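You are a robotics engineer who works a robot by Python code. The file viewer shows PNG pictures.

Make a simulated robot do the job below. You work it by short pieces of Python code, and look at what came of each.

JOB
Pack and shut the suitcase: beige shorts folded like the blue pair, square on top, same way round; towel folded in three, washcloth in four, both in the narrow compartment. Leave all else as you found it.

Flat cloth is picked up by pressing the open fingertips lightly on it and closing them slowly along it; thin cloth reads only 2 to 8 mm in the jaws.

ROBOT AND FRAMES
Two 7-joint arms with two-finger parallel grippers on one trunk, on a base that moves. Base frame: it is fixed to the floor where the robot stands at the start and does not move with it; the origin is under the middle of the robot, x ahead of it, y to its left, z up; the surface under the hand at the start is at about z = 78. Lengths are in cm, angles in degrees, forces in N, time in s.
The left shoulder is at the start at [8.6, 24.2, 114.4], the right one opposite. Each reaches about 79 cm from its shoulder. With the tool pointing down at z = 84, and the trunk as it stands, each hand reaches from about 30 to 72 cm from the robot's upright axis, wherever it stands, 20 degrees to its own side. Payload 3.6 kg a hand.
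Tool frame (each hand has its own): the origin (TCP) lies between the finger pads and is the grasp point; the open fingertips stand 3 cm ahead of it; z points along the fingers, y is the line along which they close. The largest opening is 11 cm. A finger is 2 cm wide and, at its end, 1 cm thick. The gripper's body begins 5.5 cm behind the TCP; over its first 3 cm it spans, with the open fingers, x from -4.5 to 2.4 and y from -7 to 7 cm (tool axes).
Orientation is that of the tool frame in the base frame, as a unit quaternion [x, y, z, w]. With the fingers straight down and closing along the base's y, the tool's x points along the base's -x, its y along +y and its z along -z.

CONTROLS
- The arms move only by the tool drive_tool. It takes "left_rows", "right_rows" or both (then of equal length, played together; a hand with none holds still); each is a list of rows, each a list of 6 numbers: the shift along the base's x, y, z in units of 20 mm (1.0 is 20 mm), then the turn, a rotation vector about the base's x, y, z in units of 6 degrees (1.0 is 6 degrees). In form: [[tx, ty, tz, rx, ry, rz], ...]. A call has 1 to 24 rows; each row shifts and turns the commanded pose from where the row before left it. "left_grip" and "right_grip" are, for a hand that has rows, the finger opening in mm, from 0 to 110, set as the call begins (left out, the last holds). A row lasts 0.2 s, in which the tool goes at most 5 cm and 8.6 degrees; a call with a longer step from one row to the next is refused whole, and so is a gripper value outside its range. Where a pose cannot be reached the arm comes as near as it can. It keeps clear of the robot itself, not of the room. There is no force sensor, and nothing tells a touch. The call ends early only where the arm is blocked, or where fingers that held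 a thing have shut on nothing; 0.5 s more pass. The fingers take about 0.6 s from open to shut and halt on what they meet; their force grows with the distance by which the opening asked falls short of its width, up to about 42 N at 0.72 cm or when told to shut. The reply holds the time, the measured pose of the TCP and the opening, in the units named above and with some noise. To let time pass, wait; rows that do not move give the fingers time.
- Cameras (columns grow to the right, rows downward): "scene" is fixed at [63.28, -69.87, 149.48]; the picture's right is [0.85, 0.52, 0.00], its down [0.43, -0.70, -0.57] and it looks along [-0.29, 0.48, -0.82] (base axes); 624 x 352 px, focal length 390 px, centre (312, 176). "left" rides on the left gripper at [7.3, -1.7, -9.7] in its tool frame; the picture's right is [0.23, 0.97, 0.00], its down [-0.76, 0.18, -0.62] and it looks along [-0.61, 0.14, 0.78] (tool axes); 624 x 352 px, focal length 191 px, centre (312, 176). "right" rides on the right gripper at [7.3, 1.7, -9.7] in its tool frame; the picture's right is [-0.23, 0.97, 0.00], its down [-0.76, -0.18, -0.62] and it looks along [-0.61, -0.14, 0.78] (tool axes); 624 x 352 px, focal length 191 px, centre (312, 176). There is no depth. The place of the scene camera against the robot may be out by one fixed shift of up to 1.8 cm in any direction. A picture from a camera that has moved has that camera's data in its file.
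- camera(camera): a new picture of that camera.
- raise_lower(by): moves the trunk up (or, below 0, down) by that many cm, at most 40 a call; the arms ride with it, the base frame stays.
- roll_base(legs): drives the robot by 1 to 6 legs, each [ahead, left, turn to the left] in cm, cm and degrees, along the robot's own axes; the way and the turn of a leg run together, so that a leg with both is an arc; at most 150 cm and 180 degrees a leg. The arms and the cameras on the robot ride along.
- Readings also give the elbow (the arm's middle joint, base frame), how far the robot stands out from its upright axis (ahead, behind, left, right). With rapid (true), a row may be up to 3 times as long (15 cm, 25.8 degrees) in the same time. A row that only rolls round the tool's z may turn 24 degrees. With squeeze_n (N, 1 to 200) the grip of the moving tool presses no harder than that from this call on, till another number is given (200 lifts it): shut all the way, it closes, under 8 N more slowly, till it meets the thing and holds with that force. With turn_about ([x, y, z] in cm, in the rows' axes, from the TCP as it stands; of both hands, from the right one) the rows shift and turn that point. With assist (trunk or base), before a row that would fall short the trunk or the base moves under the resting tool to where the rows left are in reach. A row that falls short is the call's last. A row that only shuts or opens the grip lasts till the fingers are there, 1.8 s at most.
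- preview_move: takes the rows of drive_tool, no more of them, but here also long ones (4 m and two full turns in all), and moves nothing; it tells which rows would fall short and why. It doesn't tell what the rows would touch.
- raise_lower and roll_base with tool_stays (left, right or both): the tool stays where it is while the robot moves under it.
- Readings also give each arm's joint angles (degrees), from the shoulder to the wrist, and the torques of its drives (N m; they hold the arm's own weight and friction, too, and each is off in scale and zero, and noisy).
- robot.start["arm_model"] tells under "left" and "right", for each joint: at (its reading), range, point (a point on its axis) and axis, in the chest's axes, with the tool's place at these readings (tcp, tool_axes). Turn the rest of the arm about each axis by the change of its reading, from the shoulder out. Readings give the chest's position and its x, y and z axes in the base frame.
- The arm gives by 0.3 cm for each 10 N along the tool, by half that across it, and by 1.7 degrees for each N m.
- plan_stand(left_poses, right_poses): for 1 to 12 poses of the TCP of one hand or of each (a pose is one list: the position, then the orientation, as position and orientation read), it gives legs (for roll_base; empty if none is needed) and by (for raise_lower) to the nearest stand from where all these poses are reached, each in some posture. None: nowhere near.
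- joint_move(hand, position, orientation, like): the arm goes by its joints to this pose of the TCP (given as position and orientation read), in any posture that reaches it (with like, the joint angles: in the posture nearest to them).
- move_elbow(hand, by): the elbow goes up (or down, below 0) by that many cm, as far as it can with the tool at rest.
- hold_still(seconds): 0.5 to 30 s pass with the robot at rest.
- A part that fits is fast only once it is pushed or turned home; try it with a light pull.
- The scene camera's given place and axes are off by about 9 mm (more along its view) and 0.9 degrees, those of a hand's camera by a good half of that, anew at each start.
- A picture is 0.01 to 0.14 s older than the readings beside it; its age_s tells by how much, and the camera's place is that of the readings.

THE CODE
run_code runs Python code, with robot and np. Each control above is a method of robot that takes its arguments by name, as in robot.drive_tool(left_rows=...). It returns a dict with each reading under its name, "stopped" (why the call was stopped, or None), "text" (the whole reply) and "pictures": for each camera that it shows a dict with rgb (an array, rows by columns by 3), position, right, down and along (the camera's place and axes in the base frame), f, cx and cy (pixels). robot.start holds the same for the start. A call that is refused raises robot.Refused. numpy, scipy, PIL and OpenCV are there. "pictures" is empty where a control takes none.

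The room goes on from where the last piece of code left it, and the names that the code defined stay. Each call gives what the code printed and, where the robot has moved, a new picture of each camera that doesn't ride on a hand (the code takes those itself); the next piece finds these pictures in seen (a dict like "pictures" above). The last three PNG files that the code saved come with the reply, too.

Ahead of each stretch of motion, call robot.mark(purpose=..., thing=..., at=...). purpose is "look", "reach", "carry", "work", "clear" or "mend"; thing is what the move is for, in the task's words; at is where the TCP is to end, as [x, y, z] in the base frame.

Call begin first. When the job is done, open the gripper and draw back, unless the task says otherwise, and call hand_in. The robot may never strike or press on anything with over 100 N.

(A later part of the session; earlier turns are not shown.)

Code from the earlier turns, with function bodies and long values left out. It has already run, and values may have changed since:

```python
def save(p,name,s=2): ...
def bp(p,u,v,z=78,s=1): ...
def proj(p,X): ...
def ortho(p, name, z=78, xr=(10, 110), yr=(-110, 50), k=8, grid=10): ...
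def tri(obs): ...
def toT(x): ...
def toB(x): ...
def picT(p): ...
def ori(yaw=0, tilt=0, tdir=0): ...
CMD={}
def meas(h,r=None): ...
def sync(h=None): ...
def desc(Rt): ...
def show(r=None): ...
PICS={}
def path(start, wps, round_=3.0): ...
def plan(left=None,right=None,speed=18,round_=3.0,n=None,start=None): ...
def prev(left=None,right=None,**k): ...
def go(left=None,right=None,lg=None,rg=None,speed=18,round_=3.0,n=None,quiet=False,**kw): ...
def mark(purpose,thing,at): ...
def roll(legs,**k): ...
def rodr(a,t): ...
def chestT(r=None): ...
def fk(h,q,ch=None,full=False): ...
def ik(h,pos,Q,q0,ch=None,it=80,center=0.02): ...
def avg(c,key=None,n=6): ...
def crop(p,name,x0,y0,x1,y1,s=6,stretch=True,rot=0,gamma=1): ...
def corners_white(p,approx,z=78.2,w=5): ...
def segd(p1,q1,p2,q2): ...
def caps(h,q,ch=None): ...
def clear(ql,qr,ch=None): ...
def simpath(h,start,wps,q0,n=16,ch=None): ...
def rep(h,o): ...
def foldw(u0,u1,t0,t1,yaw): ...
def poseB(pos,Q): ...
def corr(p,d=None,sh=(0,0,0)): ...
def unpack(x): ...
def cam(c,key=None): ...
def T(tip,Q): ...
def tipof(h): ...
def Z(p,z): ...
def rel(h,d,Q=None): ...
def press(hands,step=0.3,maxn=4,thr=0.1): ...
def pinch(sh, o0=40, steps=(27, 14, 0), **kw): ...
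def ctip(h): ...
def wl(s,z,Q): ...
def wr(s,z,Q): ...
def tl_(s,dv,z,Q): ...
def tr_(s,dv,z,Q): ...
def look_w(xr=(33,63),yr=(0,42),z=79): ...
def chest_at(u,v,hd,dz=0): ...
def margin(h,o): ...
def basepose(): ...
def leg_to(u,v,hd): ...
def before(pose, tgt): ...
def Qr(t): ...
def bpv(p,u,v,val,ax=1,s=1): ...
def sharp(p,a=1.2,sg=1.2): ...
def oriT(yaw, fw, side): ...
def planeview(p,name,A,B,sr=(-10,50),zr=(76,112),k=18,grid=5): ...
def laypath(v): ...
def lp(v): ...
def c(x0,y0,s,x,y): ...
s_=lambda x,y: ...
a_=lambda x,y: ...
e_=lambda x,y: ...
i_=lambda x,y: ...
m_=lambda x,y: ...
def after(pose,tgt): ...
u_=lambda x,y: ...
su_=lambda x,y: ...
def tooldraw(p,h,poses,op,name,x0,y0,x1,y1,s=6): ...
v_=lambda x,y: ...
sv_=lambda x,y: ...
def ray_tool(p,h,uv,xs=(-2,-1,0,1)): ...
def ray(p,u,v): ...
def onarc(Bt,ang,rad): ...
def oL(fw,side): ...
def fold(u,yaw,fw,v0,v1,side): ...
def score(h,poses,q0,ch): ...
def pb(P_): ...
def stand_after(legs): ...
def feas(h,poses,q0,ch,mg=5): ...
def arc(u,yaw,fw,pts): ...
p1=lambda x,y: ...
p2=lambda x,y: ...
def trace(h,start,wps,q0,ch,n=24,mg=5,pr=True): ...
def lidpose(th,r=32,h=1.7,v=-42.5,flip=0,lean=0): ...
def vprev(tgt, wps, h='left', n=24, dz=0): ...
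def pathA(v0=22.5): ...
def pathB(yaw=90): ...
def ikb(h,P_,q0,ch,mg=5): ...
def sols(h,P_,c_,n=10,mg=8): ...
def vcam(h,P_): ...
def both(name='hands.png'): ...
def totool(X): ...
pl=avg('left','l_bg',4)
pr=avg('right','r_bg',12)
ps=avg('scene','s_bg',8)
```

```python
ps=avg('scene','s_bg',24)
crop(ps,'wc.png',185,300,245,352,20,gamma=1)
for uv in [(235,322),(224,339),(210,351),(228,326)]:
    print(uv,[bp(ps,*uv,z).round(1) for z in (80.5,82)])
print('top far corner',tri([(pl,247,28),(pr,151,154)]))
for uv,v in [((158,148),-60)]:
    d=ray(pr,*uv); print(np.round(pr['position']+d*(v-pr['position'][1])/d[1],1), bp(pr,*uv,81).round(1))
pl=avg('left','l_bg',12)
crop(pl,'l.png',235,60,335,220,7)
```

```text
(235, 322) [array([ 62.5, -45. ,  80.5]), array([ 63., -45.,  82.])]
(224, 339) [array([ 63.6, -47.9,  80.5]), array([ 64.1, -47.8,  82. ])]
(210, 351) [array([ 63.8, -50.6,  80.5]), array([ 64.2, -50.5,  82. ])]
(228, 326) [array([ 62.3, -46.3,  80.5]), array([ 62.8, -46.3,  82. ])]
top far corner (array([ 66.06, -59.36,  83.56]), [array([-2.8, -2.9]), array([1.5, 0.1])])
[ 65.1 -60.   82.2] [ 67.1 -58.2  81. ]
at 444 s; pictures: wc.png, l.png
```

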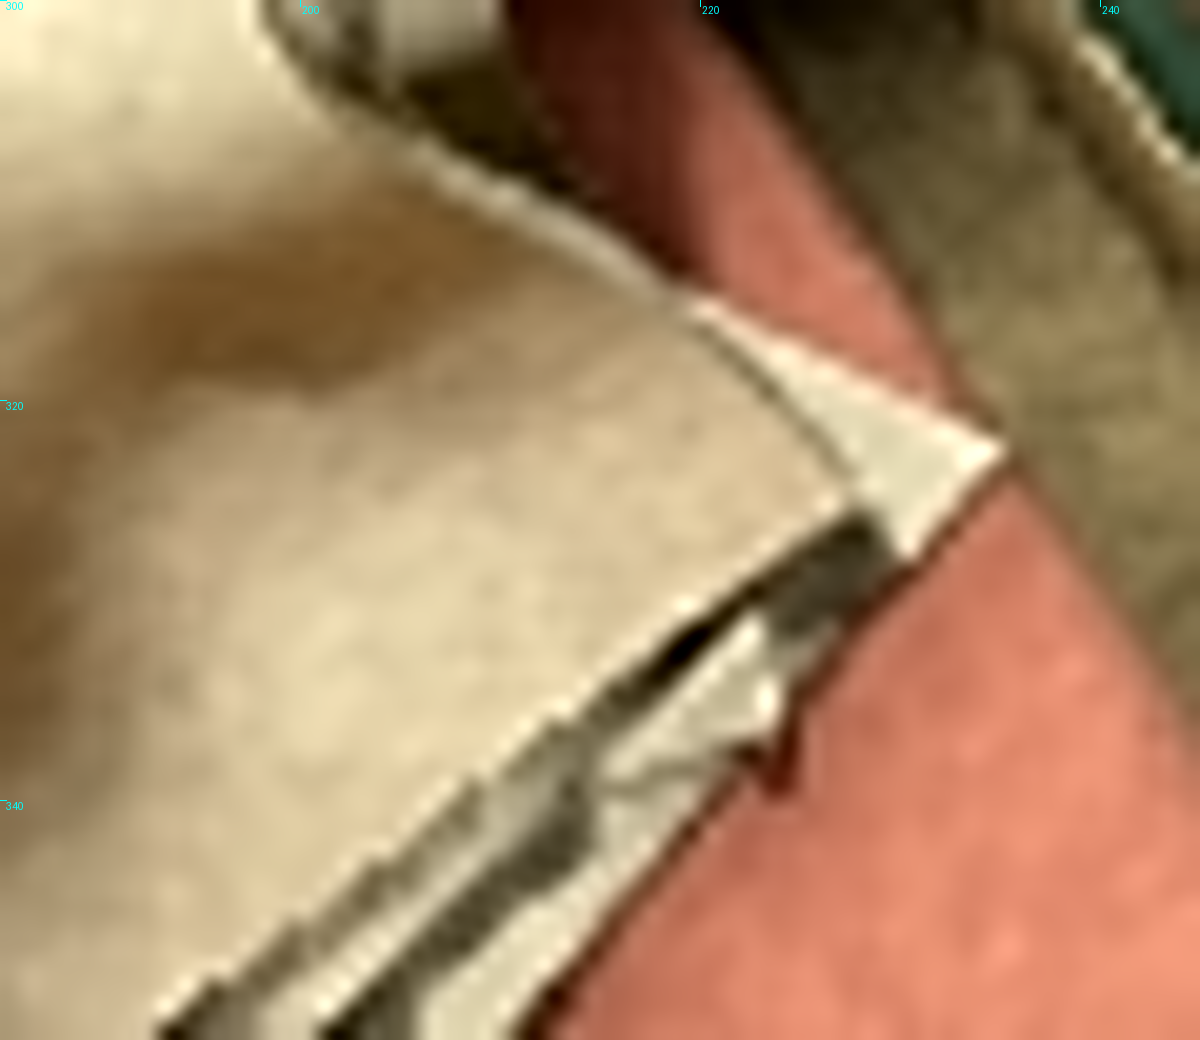

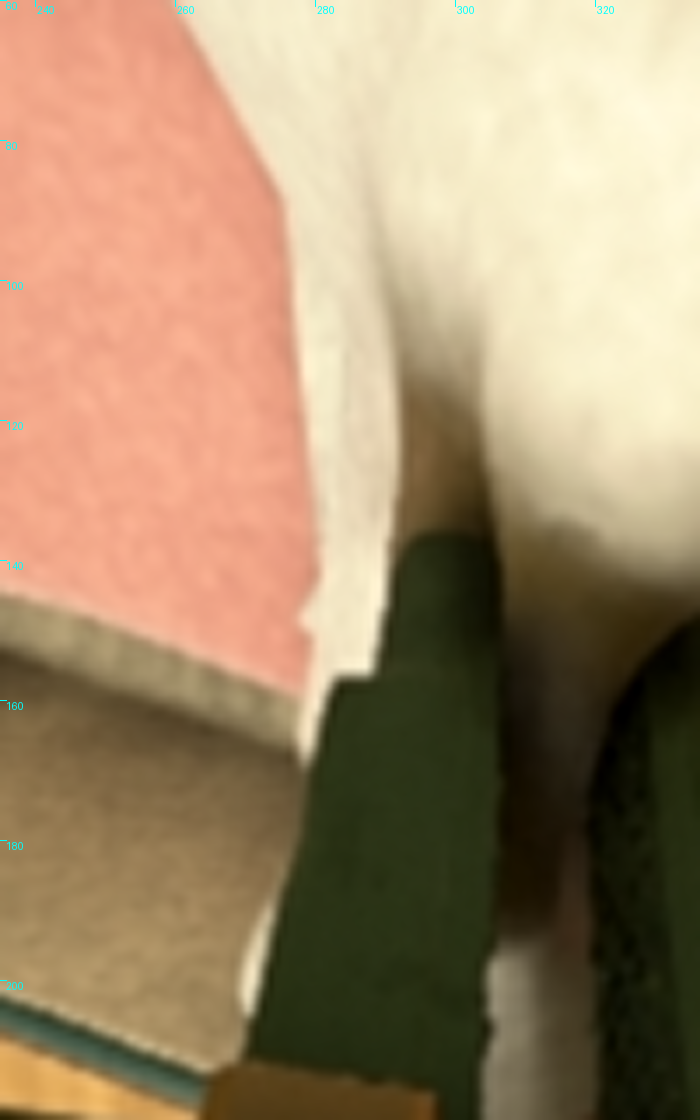

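```python
print(tri([(ps,224,337),(pl,277.5,148.5)]))
print(tri([(ps,235,322),(pl,278,168)]))
print(tri([(ps,228,326),(pl,278,168)]))
print(tri([(ps,228,326),(pl,270,202)]))
print(tri([(ps,235,322),(pl,270,202)]))
crop(PICS['s_bf'],'a.png',195,300,255,352,18,gamma=0.6)
crop(PICS['l_ba'],'b.png',170,90,250,180,10,gamma=1.3)
crop(PICS['l_be'],'c.png',240,100,330,230,7,gamma=1)
```

```text
(array([ 63.3 , -47.62,  80.56]), [array([ 0.2, -0.9]), array([-0.5, -1. ])])
(array([ 62.63, -44.99,  81.07]), [array([ 0.1, -0.3]), array([-0.2, -0.4])])
(array([ 62.48, -46.03,  82.01]), [array([ 0.3, -2.5]), array([-1.6, -2.6])])
(array([ 62.4 , -45.31,  86.03]), [array([ -0.5, -12.6]), array([ -9.6, -13.4])])
(array([ 62.54, -44.24,  85.27]), [array([ -0.5, -10.8]), array([ -7.8, -11.2])])
at 444 s; pictures: a.png, b.png, c.png
```

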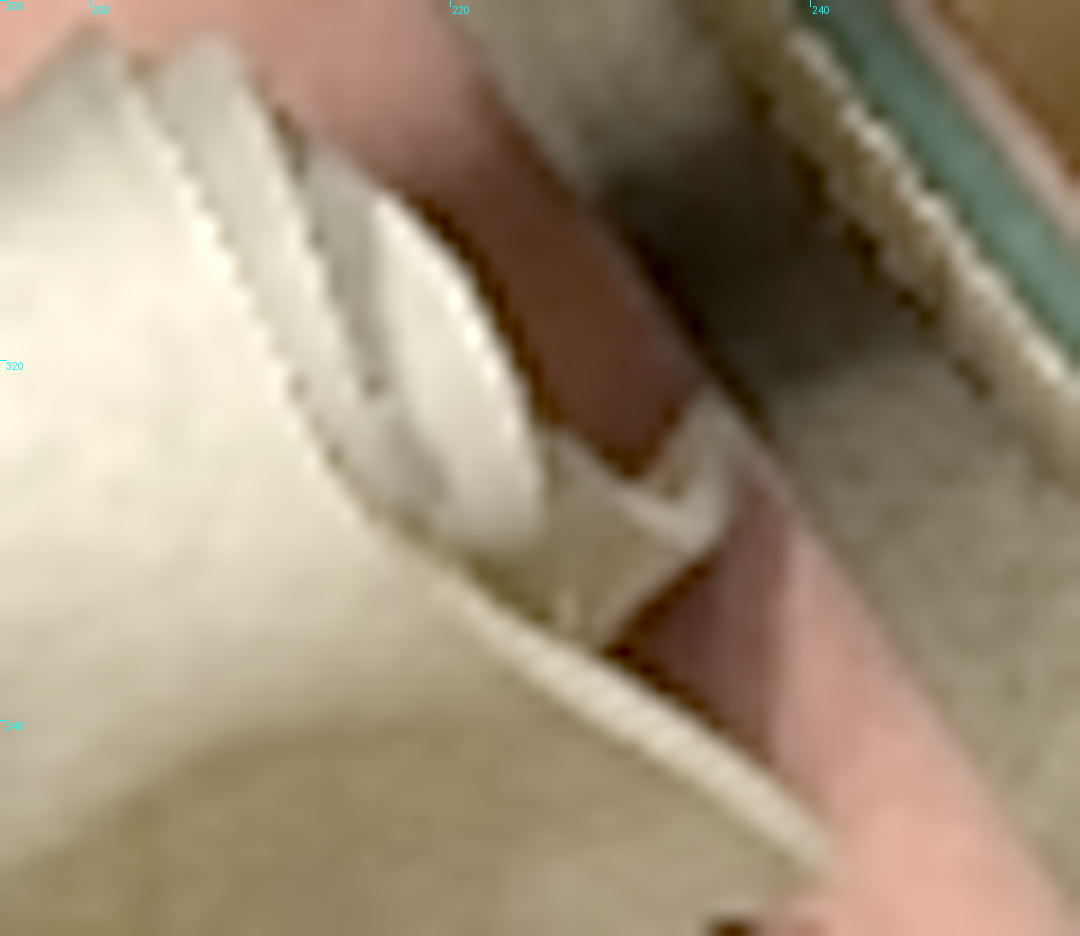

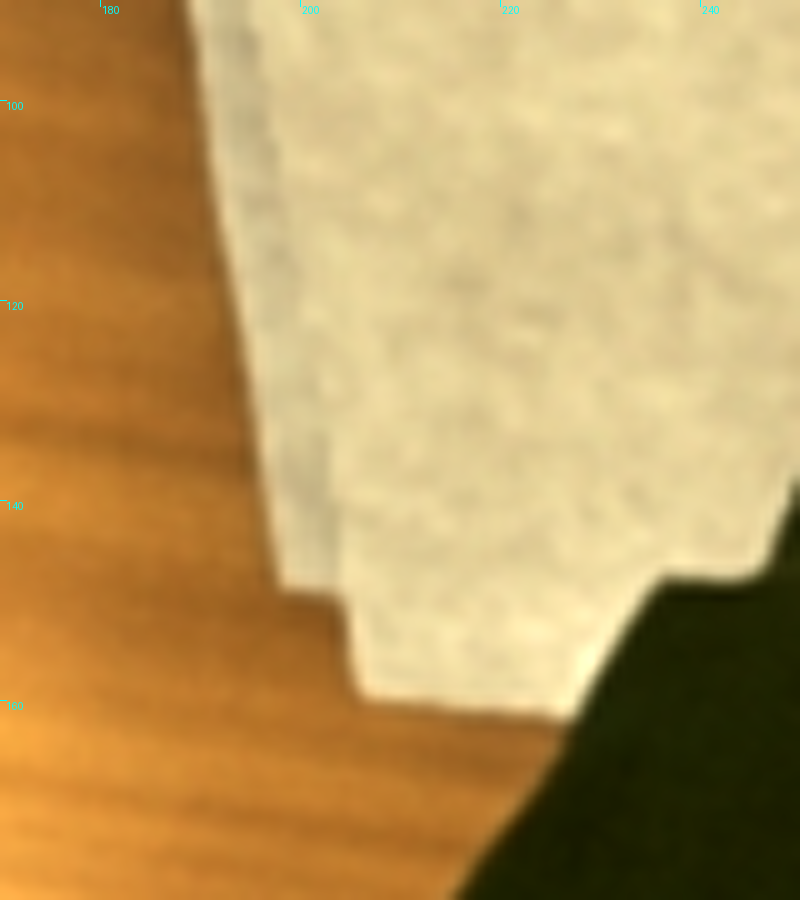

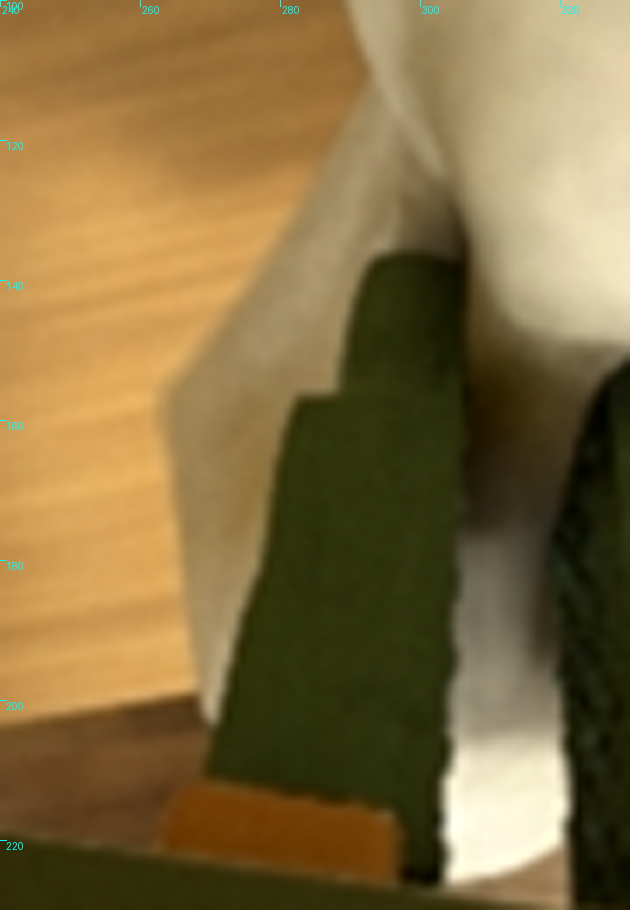

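```python
go(left=[T([55,-53.7,85.5],ori(90,10,0)),T([54.0,-53.7,82.0],ori(90,0,0))],speed=8,round_=2,quiet=True)
print(tipof('left'))
pl=avg('left','l_bh',4); pr=avg('right','r_bh',12); ps=avg('scene','s_bh',8)
crop(pl,'l.png',130,0,490,230,3)
crop(pr,'r.png',140,120,270,220,9,rot=180,gamma=0.7)
crop(ps,'wc.png',130,255,260,352,9,gamma=0.8)
```

```text
[ 54.   -53.65  82.03]
at 446 s; pictures: scene, l.png, r.png, wc.png
```

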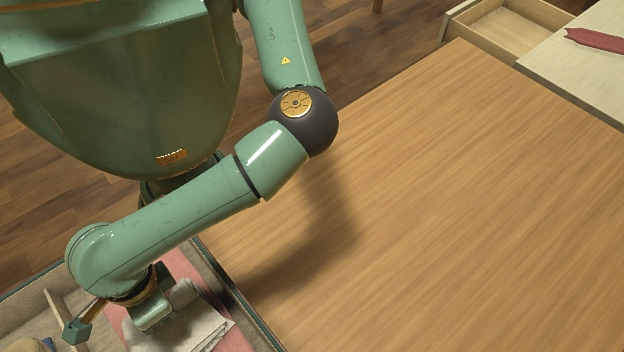

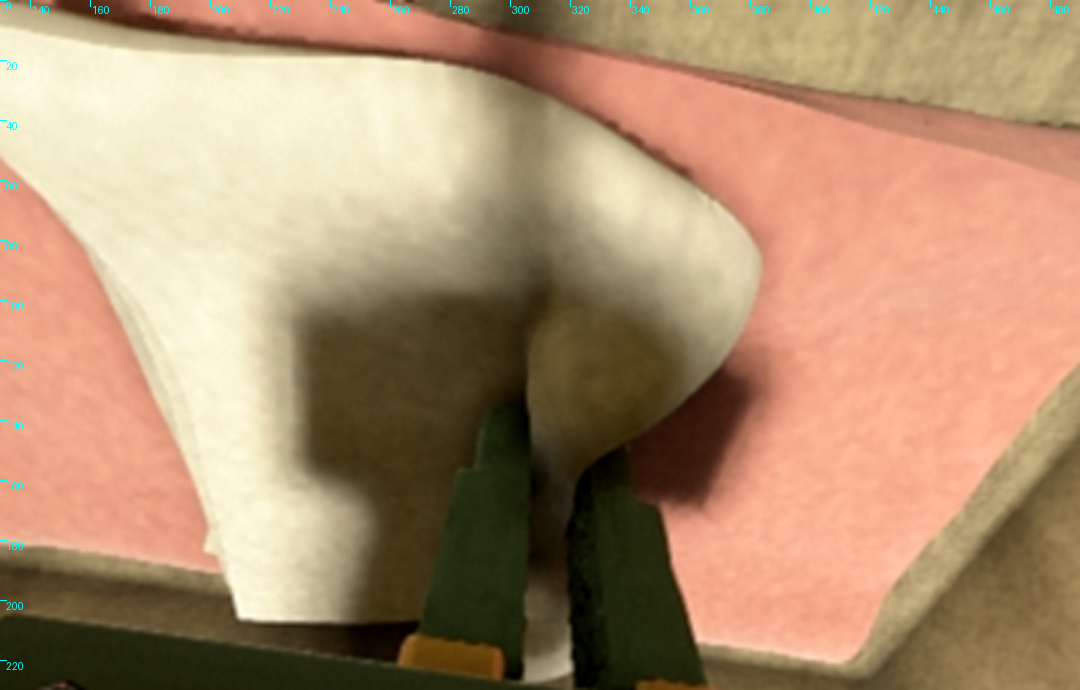

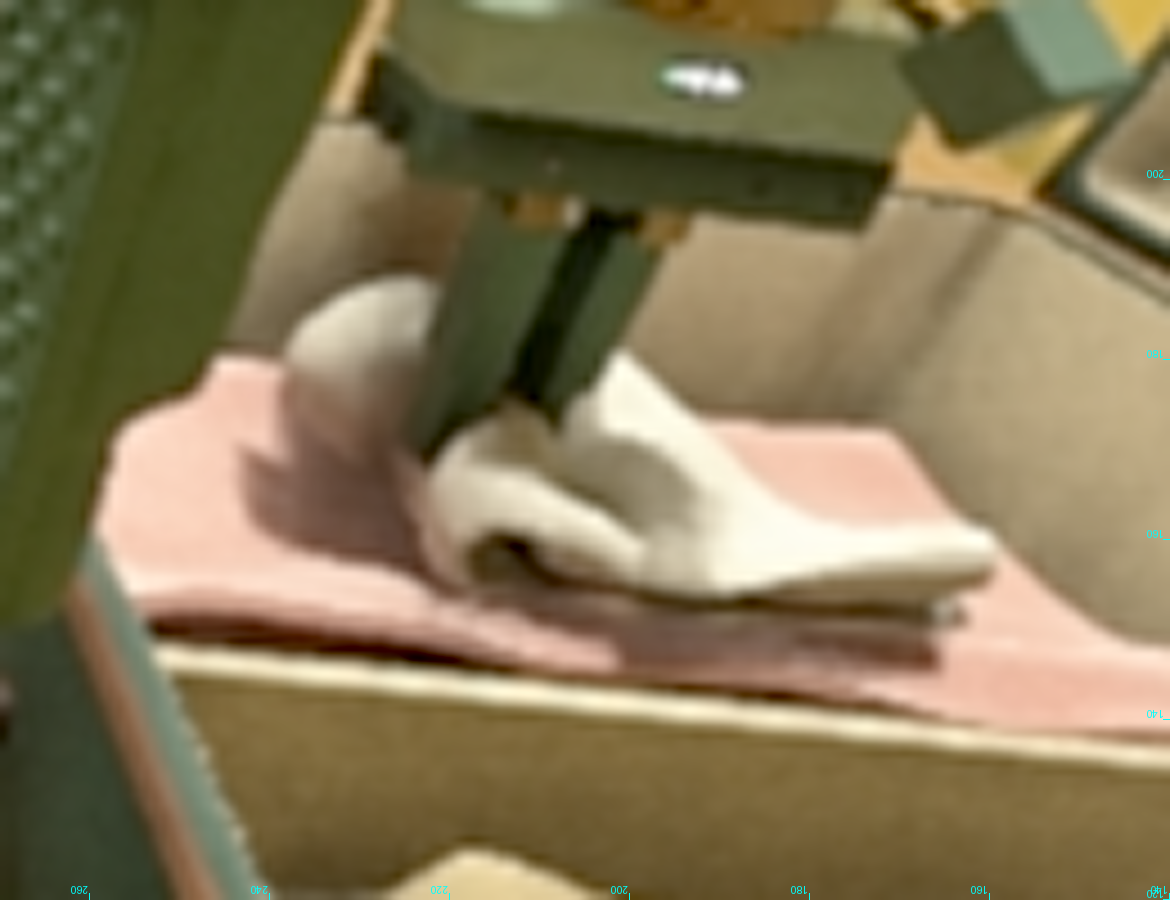

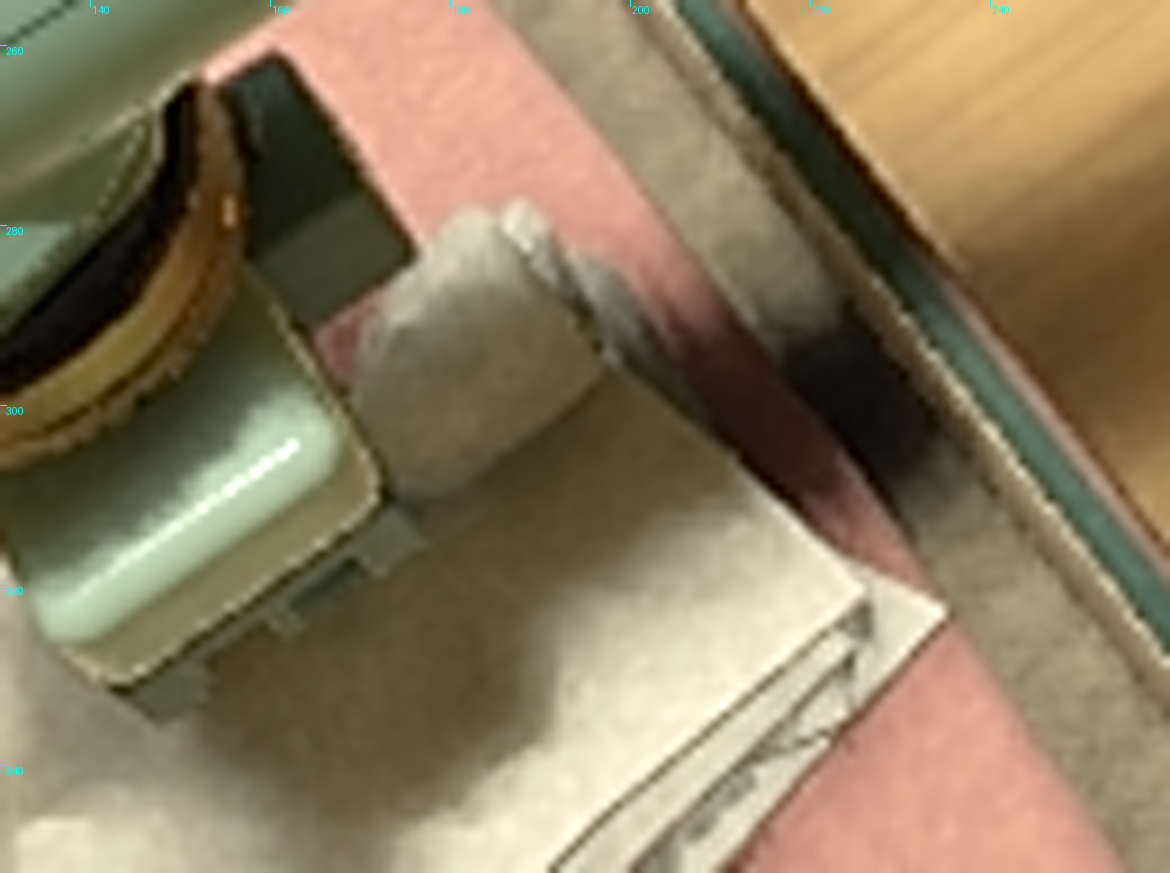

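```python
mark('clear','washcloth',[52,-52,96])
go(left=rel('left',[-0.7,0,-0.3]),lg=26,n=1,quiet=True)
go(left=rel('left',[-2.0,0,0]),lg=68,n=2,quiet=True)
pm=cam('left','l_bi')
go(left=rel('left',[0,0,4])+[(CMD['left'][0]+[1.5,1,12.5],ori(90))],speed=14,quiet=True)
pl=avg('left','l_bj',6); pr=avg('right','r_bj',12); ps=avg('scene','s_bj',8)
crop(pl,'l.png',150,0,490,230,4)
crop(pr,'r.png',140,120,270,200,9,rot=180,gamma=0.8)
ortho(pl,'o.png',z=81.3,xr=(38,76),yr=(-68,-40),k=25,grid=5)
```

```text
at 450 s; pictures: scene, l.png, r.png, o.png
```

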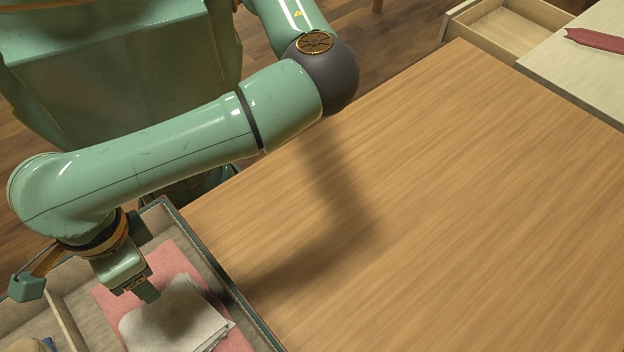

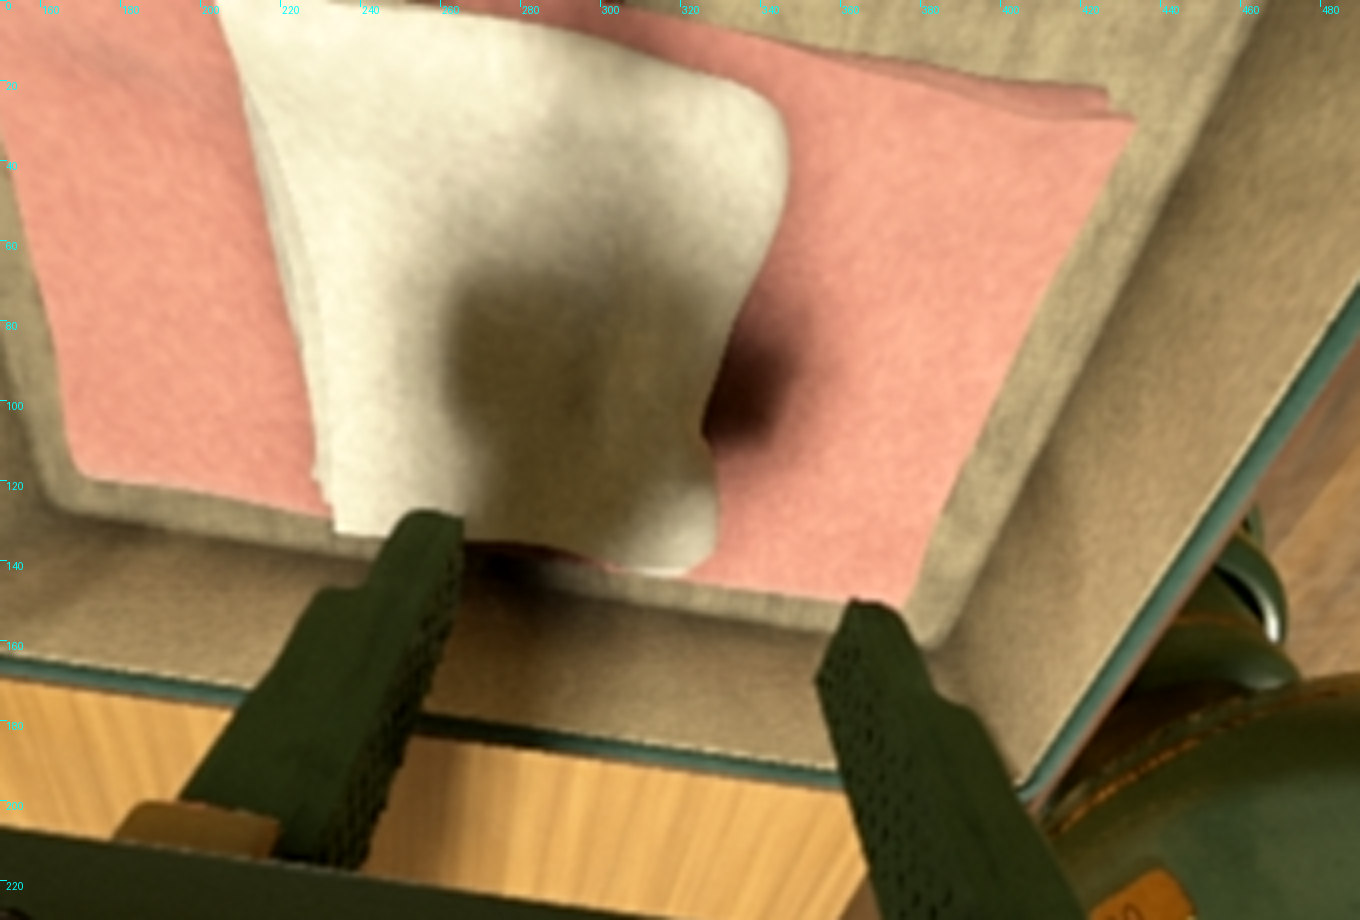

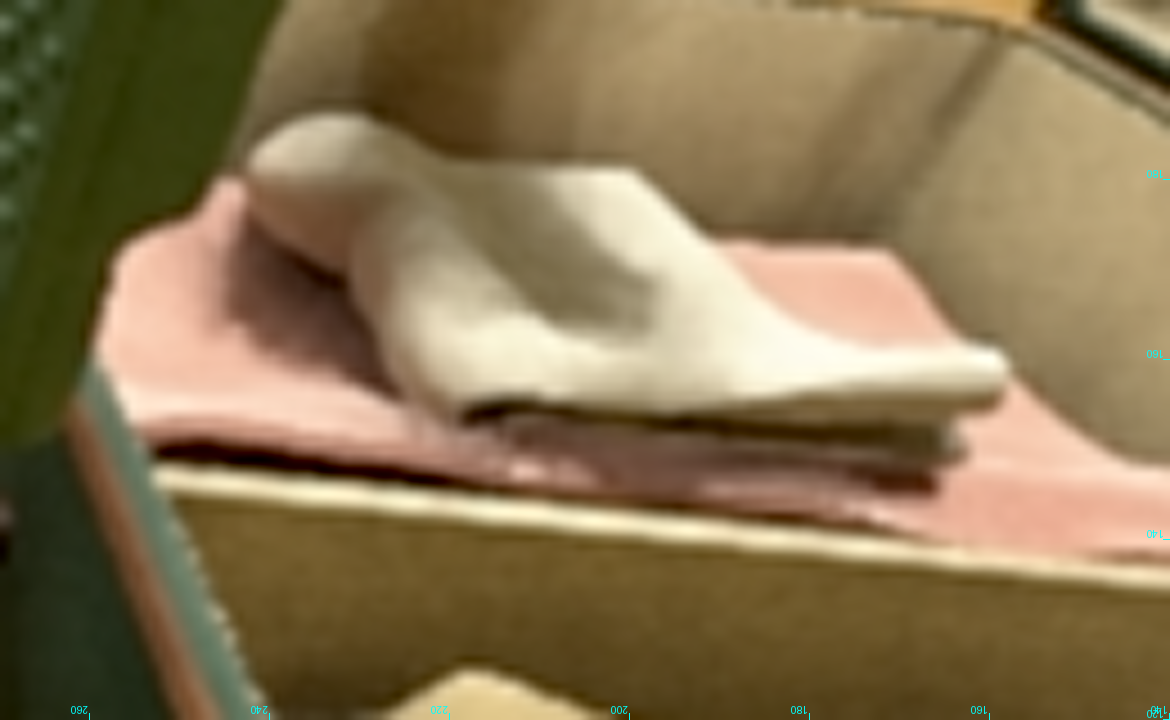

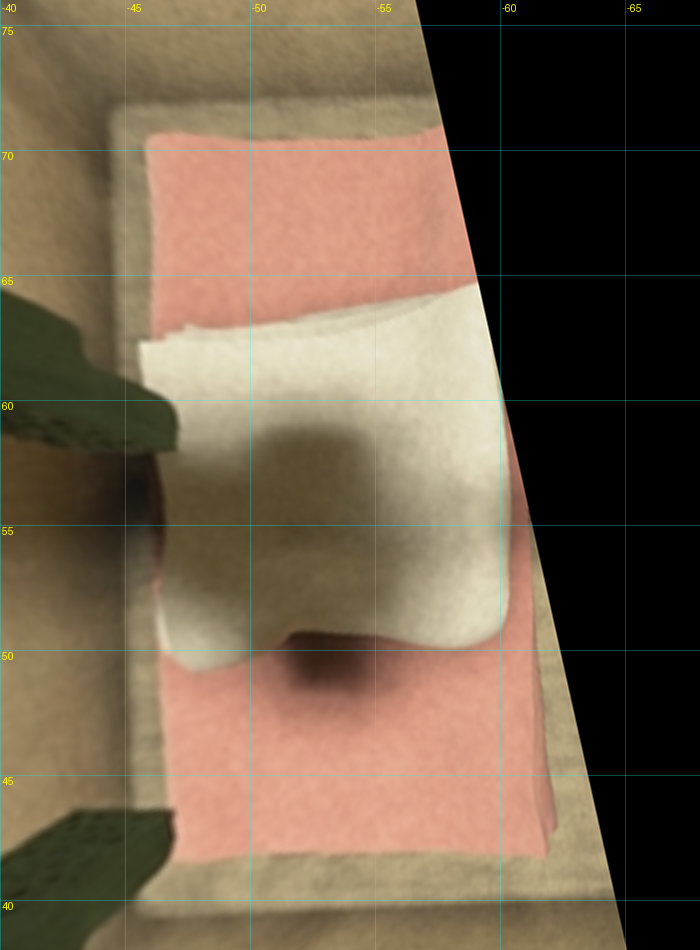

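```python
ps=avg('scene','s_bj',16); pr=avg('right','r_bj',24); pl=avg('left','l_bj',12)
crop(ps,'wc.png',110,260,245,352,9,gamma=0.6)
crop(pr,'r.png',190,140,255,195,18,rot=180,gamma=0.8)
crop(pl,'l.png',270,10,370,155,8,gamma=0.55)
for nm,uv,vs in [('loop top left',(232,187),(-46,-47.5,-49)),('loop nose',(242.5,181),(-46,-47.5,-49)),('dent',(231,170),(-51,-52,-53)),('top corner left',(199.5,181),(-45,-46,-47)),('far corner',(159,159),(-59,-60,-61))]:
    d=ray(pr,*uv); print(nm,[np.round(pr['position']+d*(v-pr['position'][1])/d[1],1) for v in vs])
print(tri([(ps,226,320),(pl,233.5,133),(pr,199.5,181)]))
```

```text
loop top left [array([ 53. , -46. ,  82.7]), array([ 52.2, -47.5,  83.3]), array([ 51.5, -49. ,  84. ])]
loop nose [array([ 50.8, -46. ,  80.4]), array([ 50.1, -47.5,  81.1]), array([ 49.4, -49. ,  81.9])]
dent [array([ 52.5, -51. ,  80.2]), array([ 51.9, -52. ,  80.7]), array([ 51.3, -53. ,  81.3])]
top corner left [array([ 63.4, -45. ,  81.7]), array([ 62.7, -46. ,  82.2]), array([ 62. , -47. ,  82.7])]
far corner [array([ 64.3, -59. ,  84.4]), array([ 63.3, -60. ,  84.9]), array([ 62.2, -61. ,  85.5])]
(array([ 62.1 , -46.21,  82.43]), [array([-0.4,  1.7]), array([-0.9, -0.2]), array([1.3, 0.6])])
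at 450 s; pictures: wc.png, r.png, l.png
```

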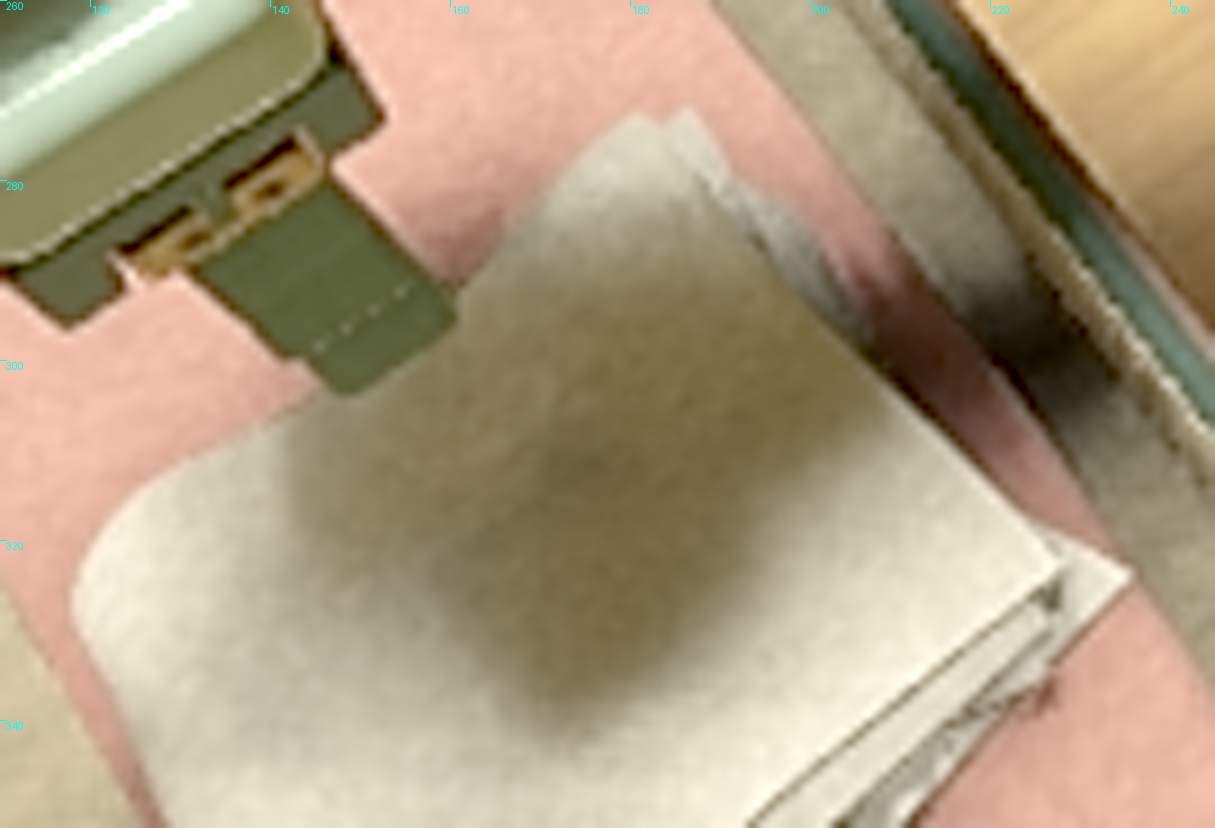

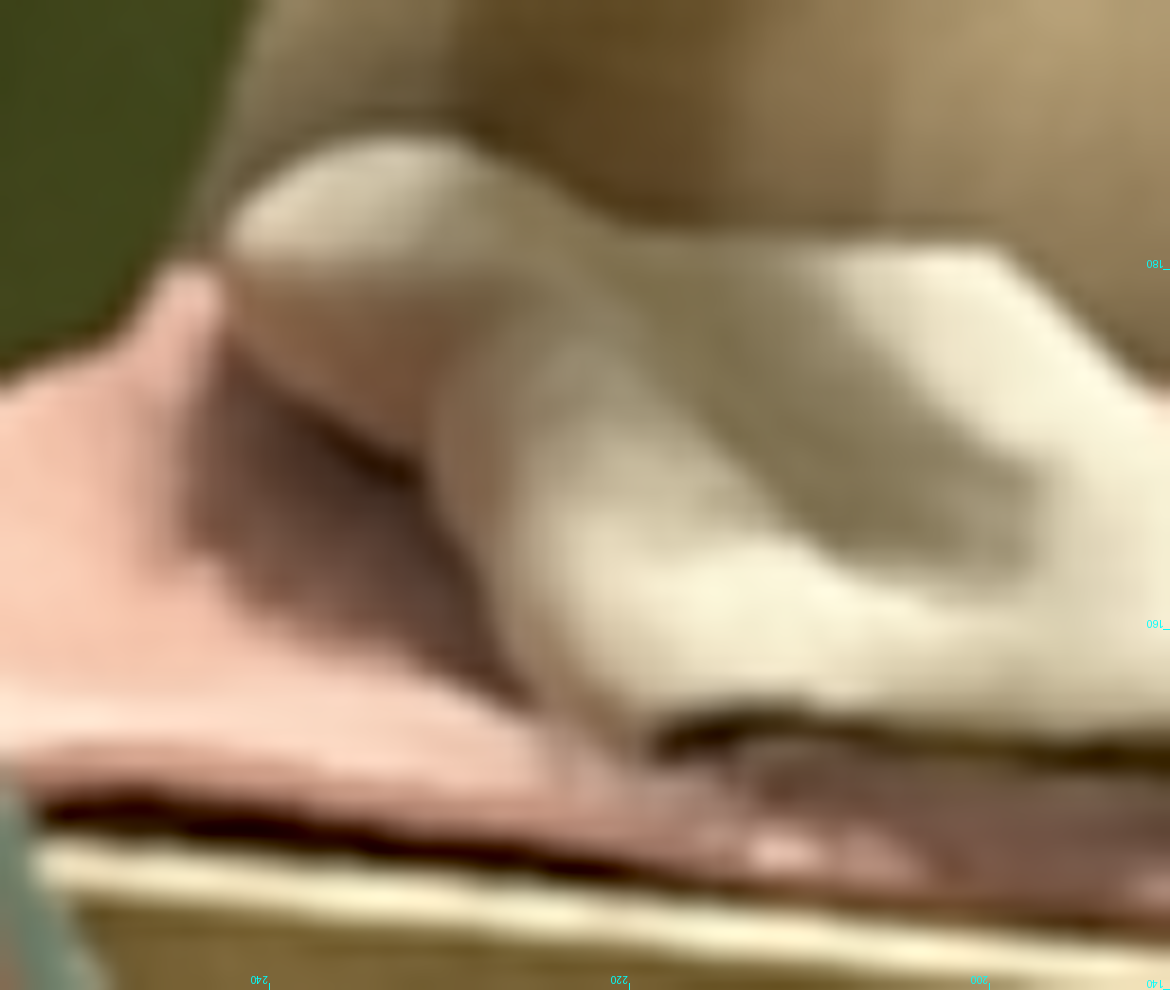

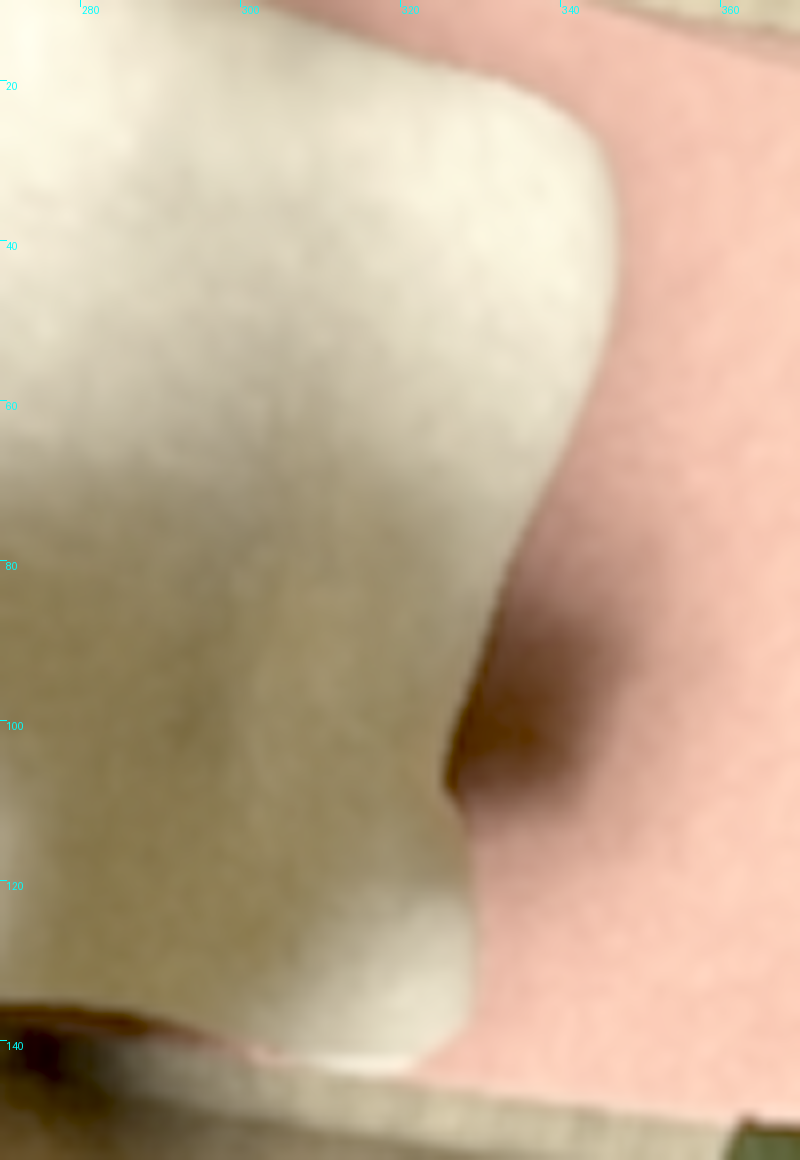

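```python
both()
keys=[k for k,p in PICS.items() if 'tcp' in p or k.startswith('l_') or k.startswith('r_')]
X=np.array([[83,-42.3,116],[85,-42.3,124],[76,-42.3,88]],float)
good=[]
for k,p in PICS.items():
    try:
        uv,w=proj(p,X)
    except Exception as e: continue
    if w[0]>0 and 0<uv[0,0]<624 and 0<uv[0,1]<230: good.append(k); print(k,np.round(p['position'],0),uv.round(0).tolist())
```

```text
l_af [ 63.  17. 153.] [[576.0, 68.0], [647.0, 60.0], [453.0, 82.0]]
at 450 s; pictures: hands.png
```

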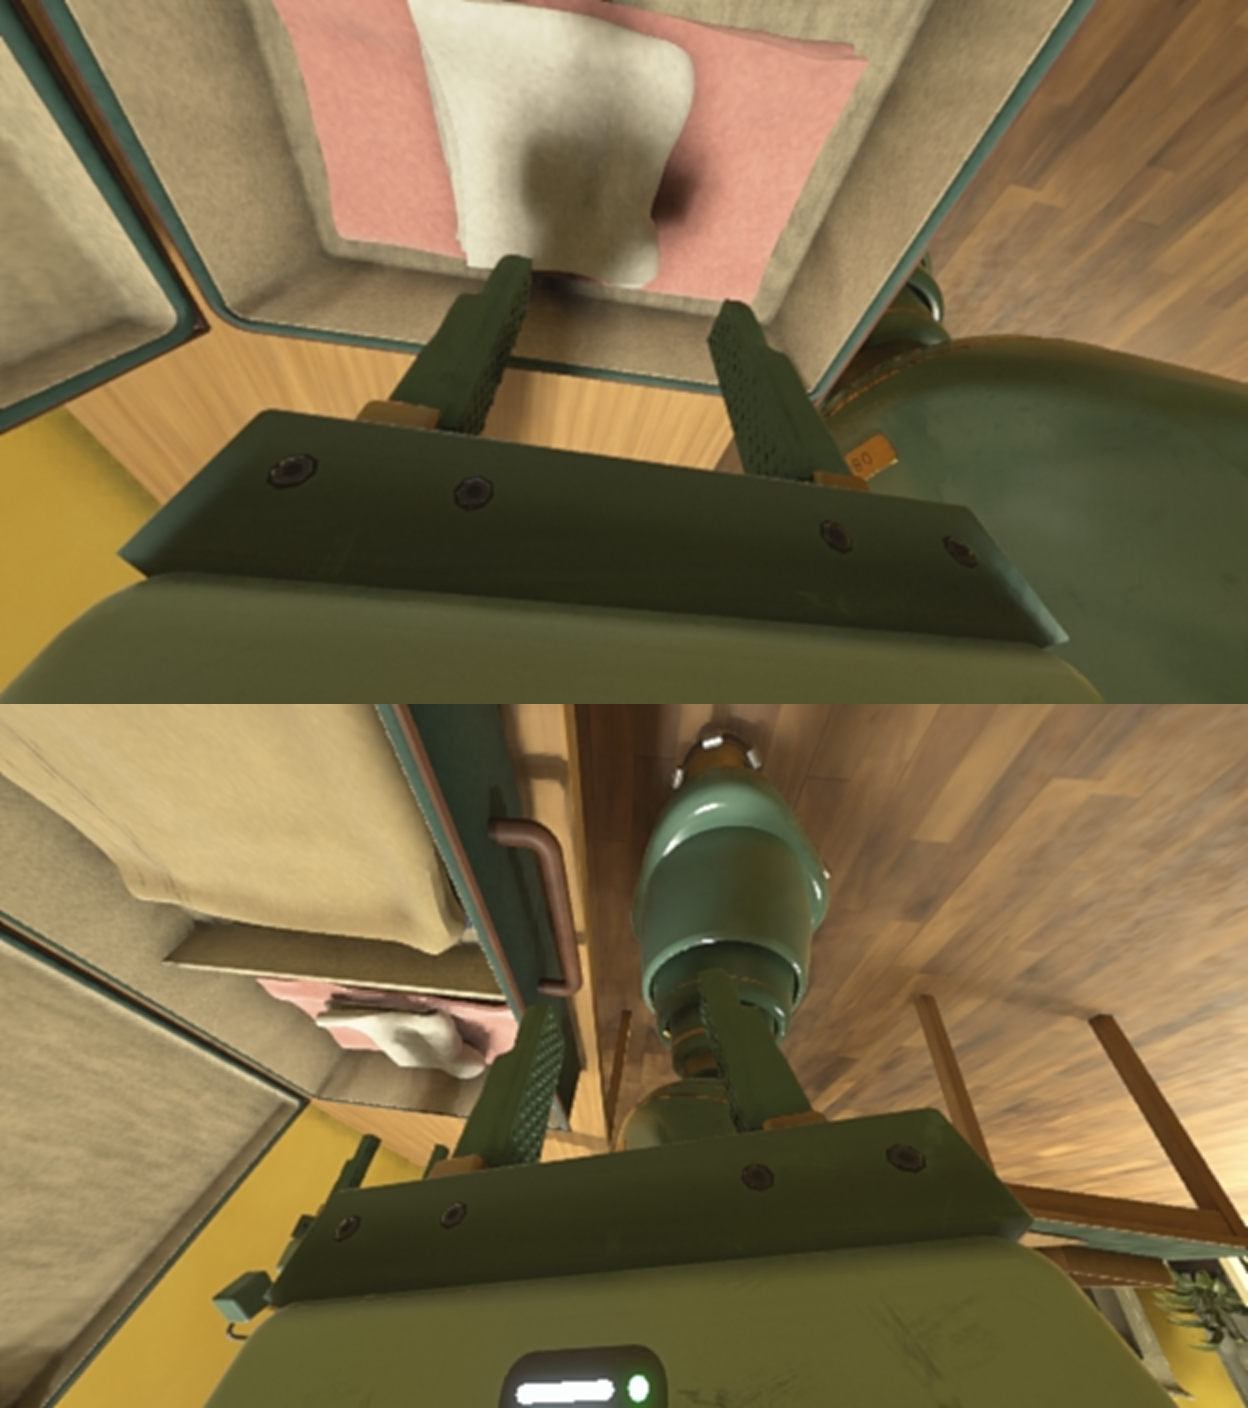

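```python
def onv(p,u,v,vv):
    d=ray(p,u,v); return np.round(p['position']+d*(vv-p['position'][1])/d[1],2)
pf=PICS['l_bf']
crop(pf,'a.png',150,130,300,230,8)
crop(pl,'b.png',0,110,150,230,8)
crop(pr,'c.png',0,170,180,352,6)
```

```text
at 450 s; pictures: a.png, b.png, c.png
```

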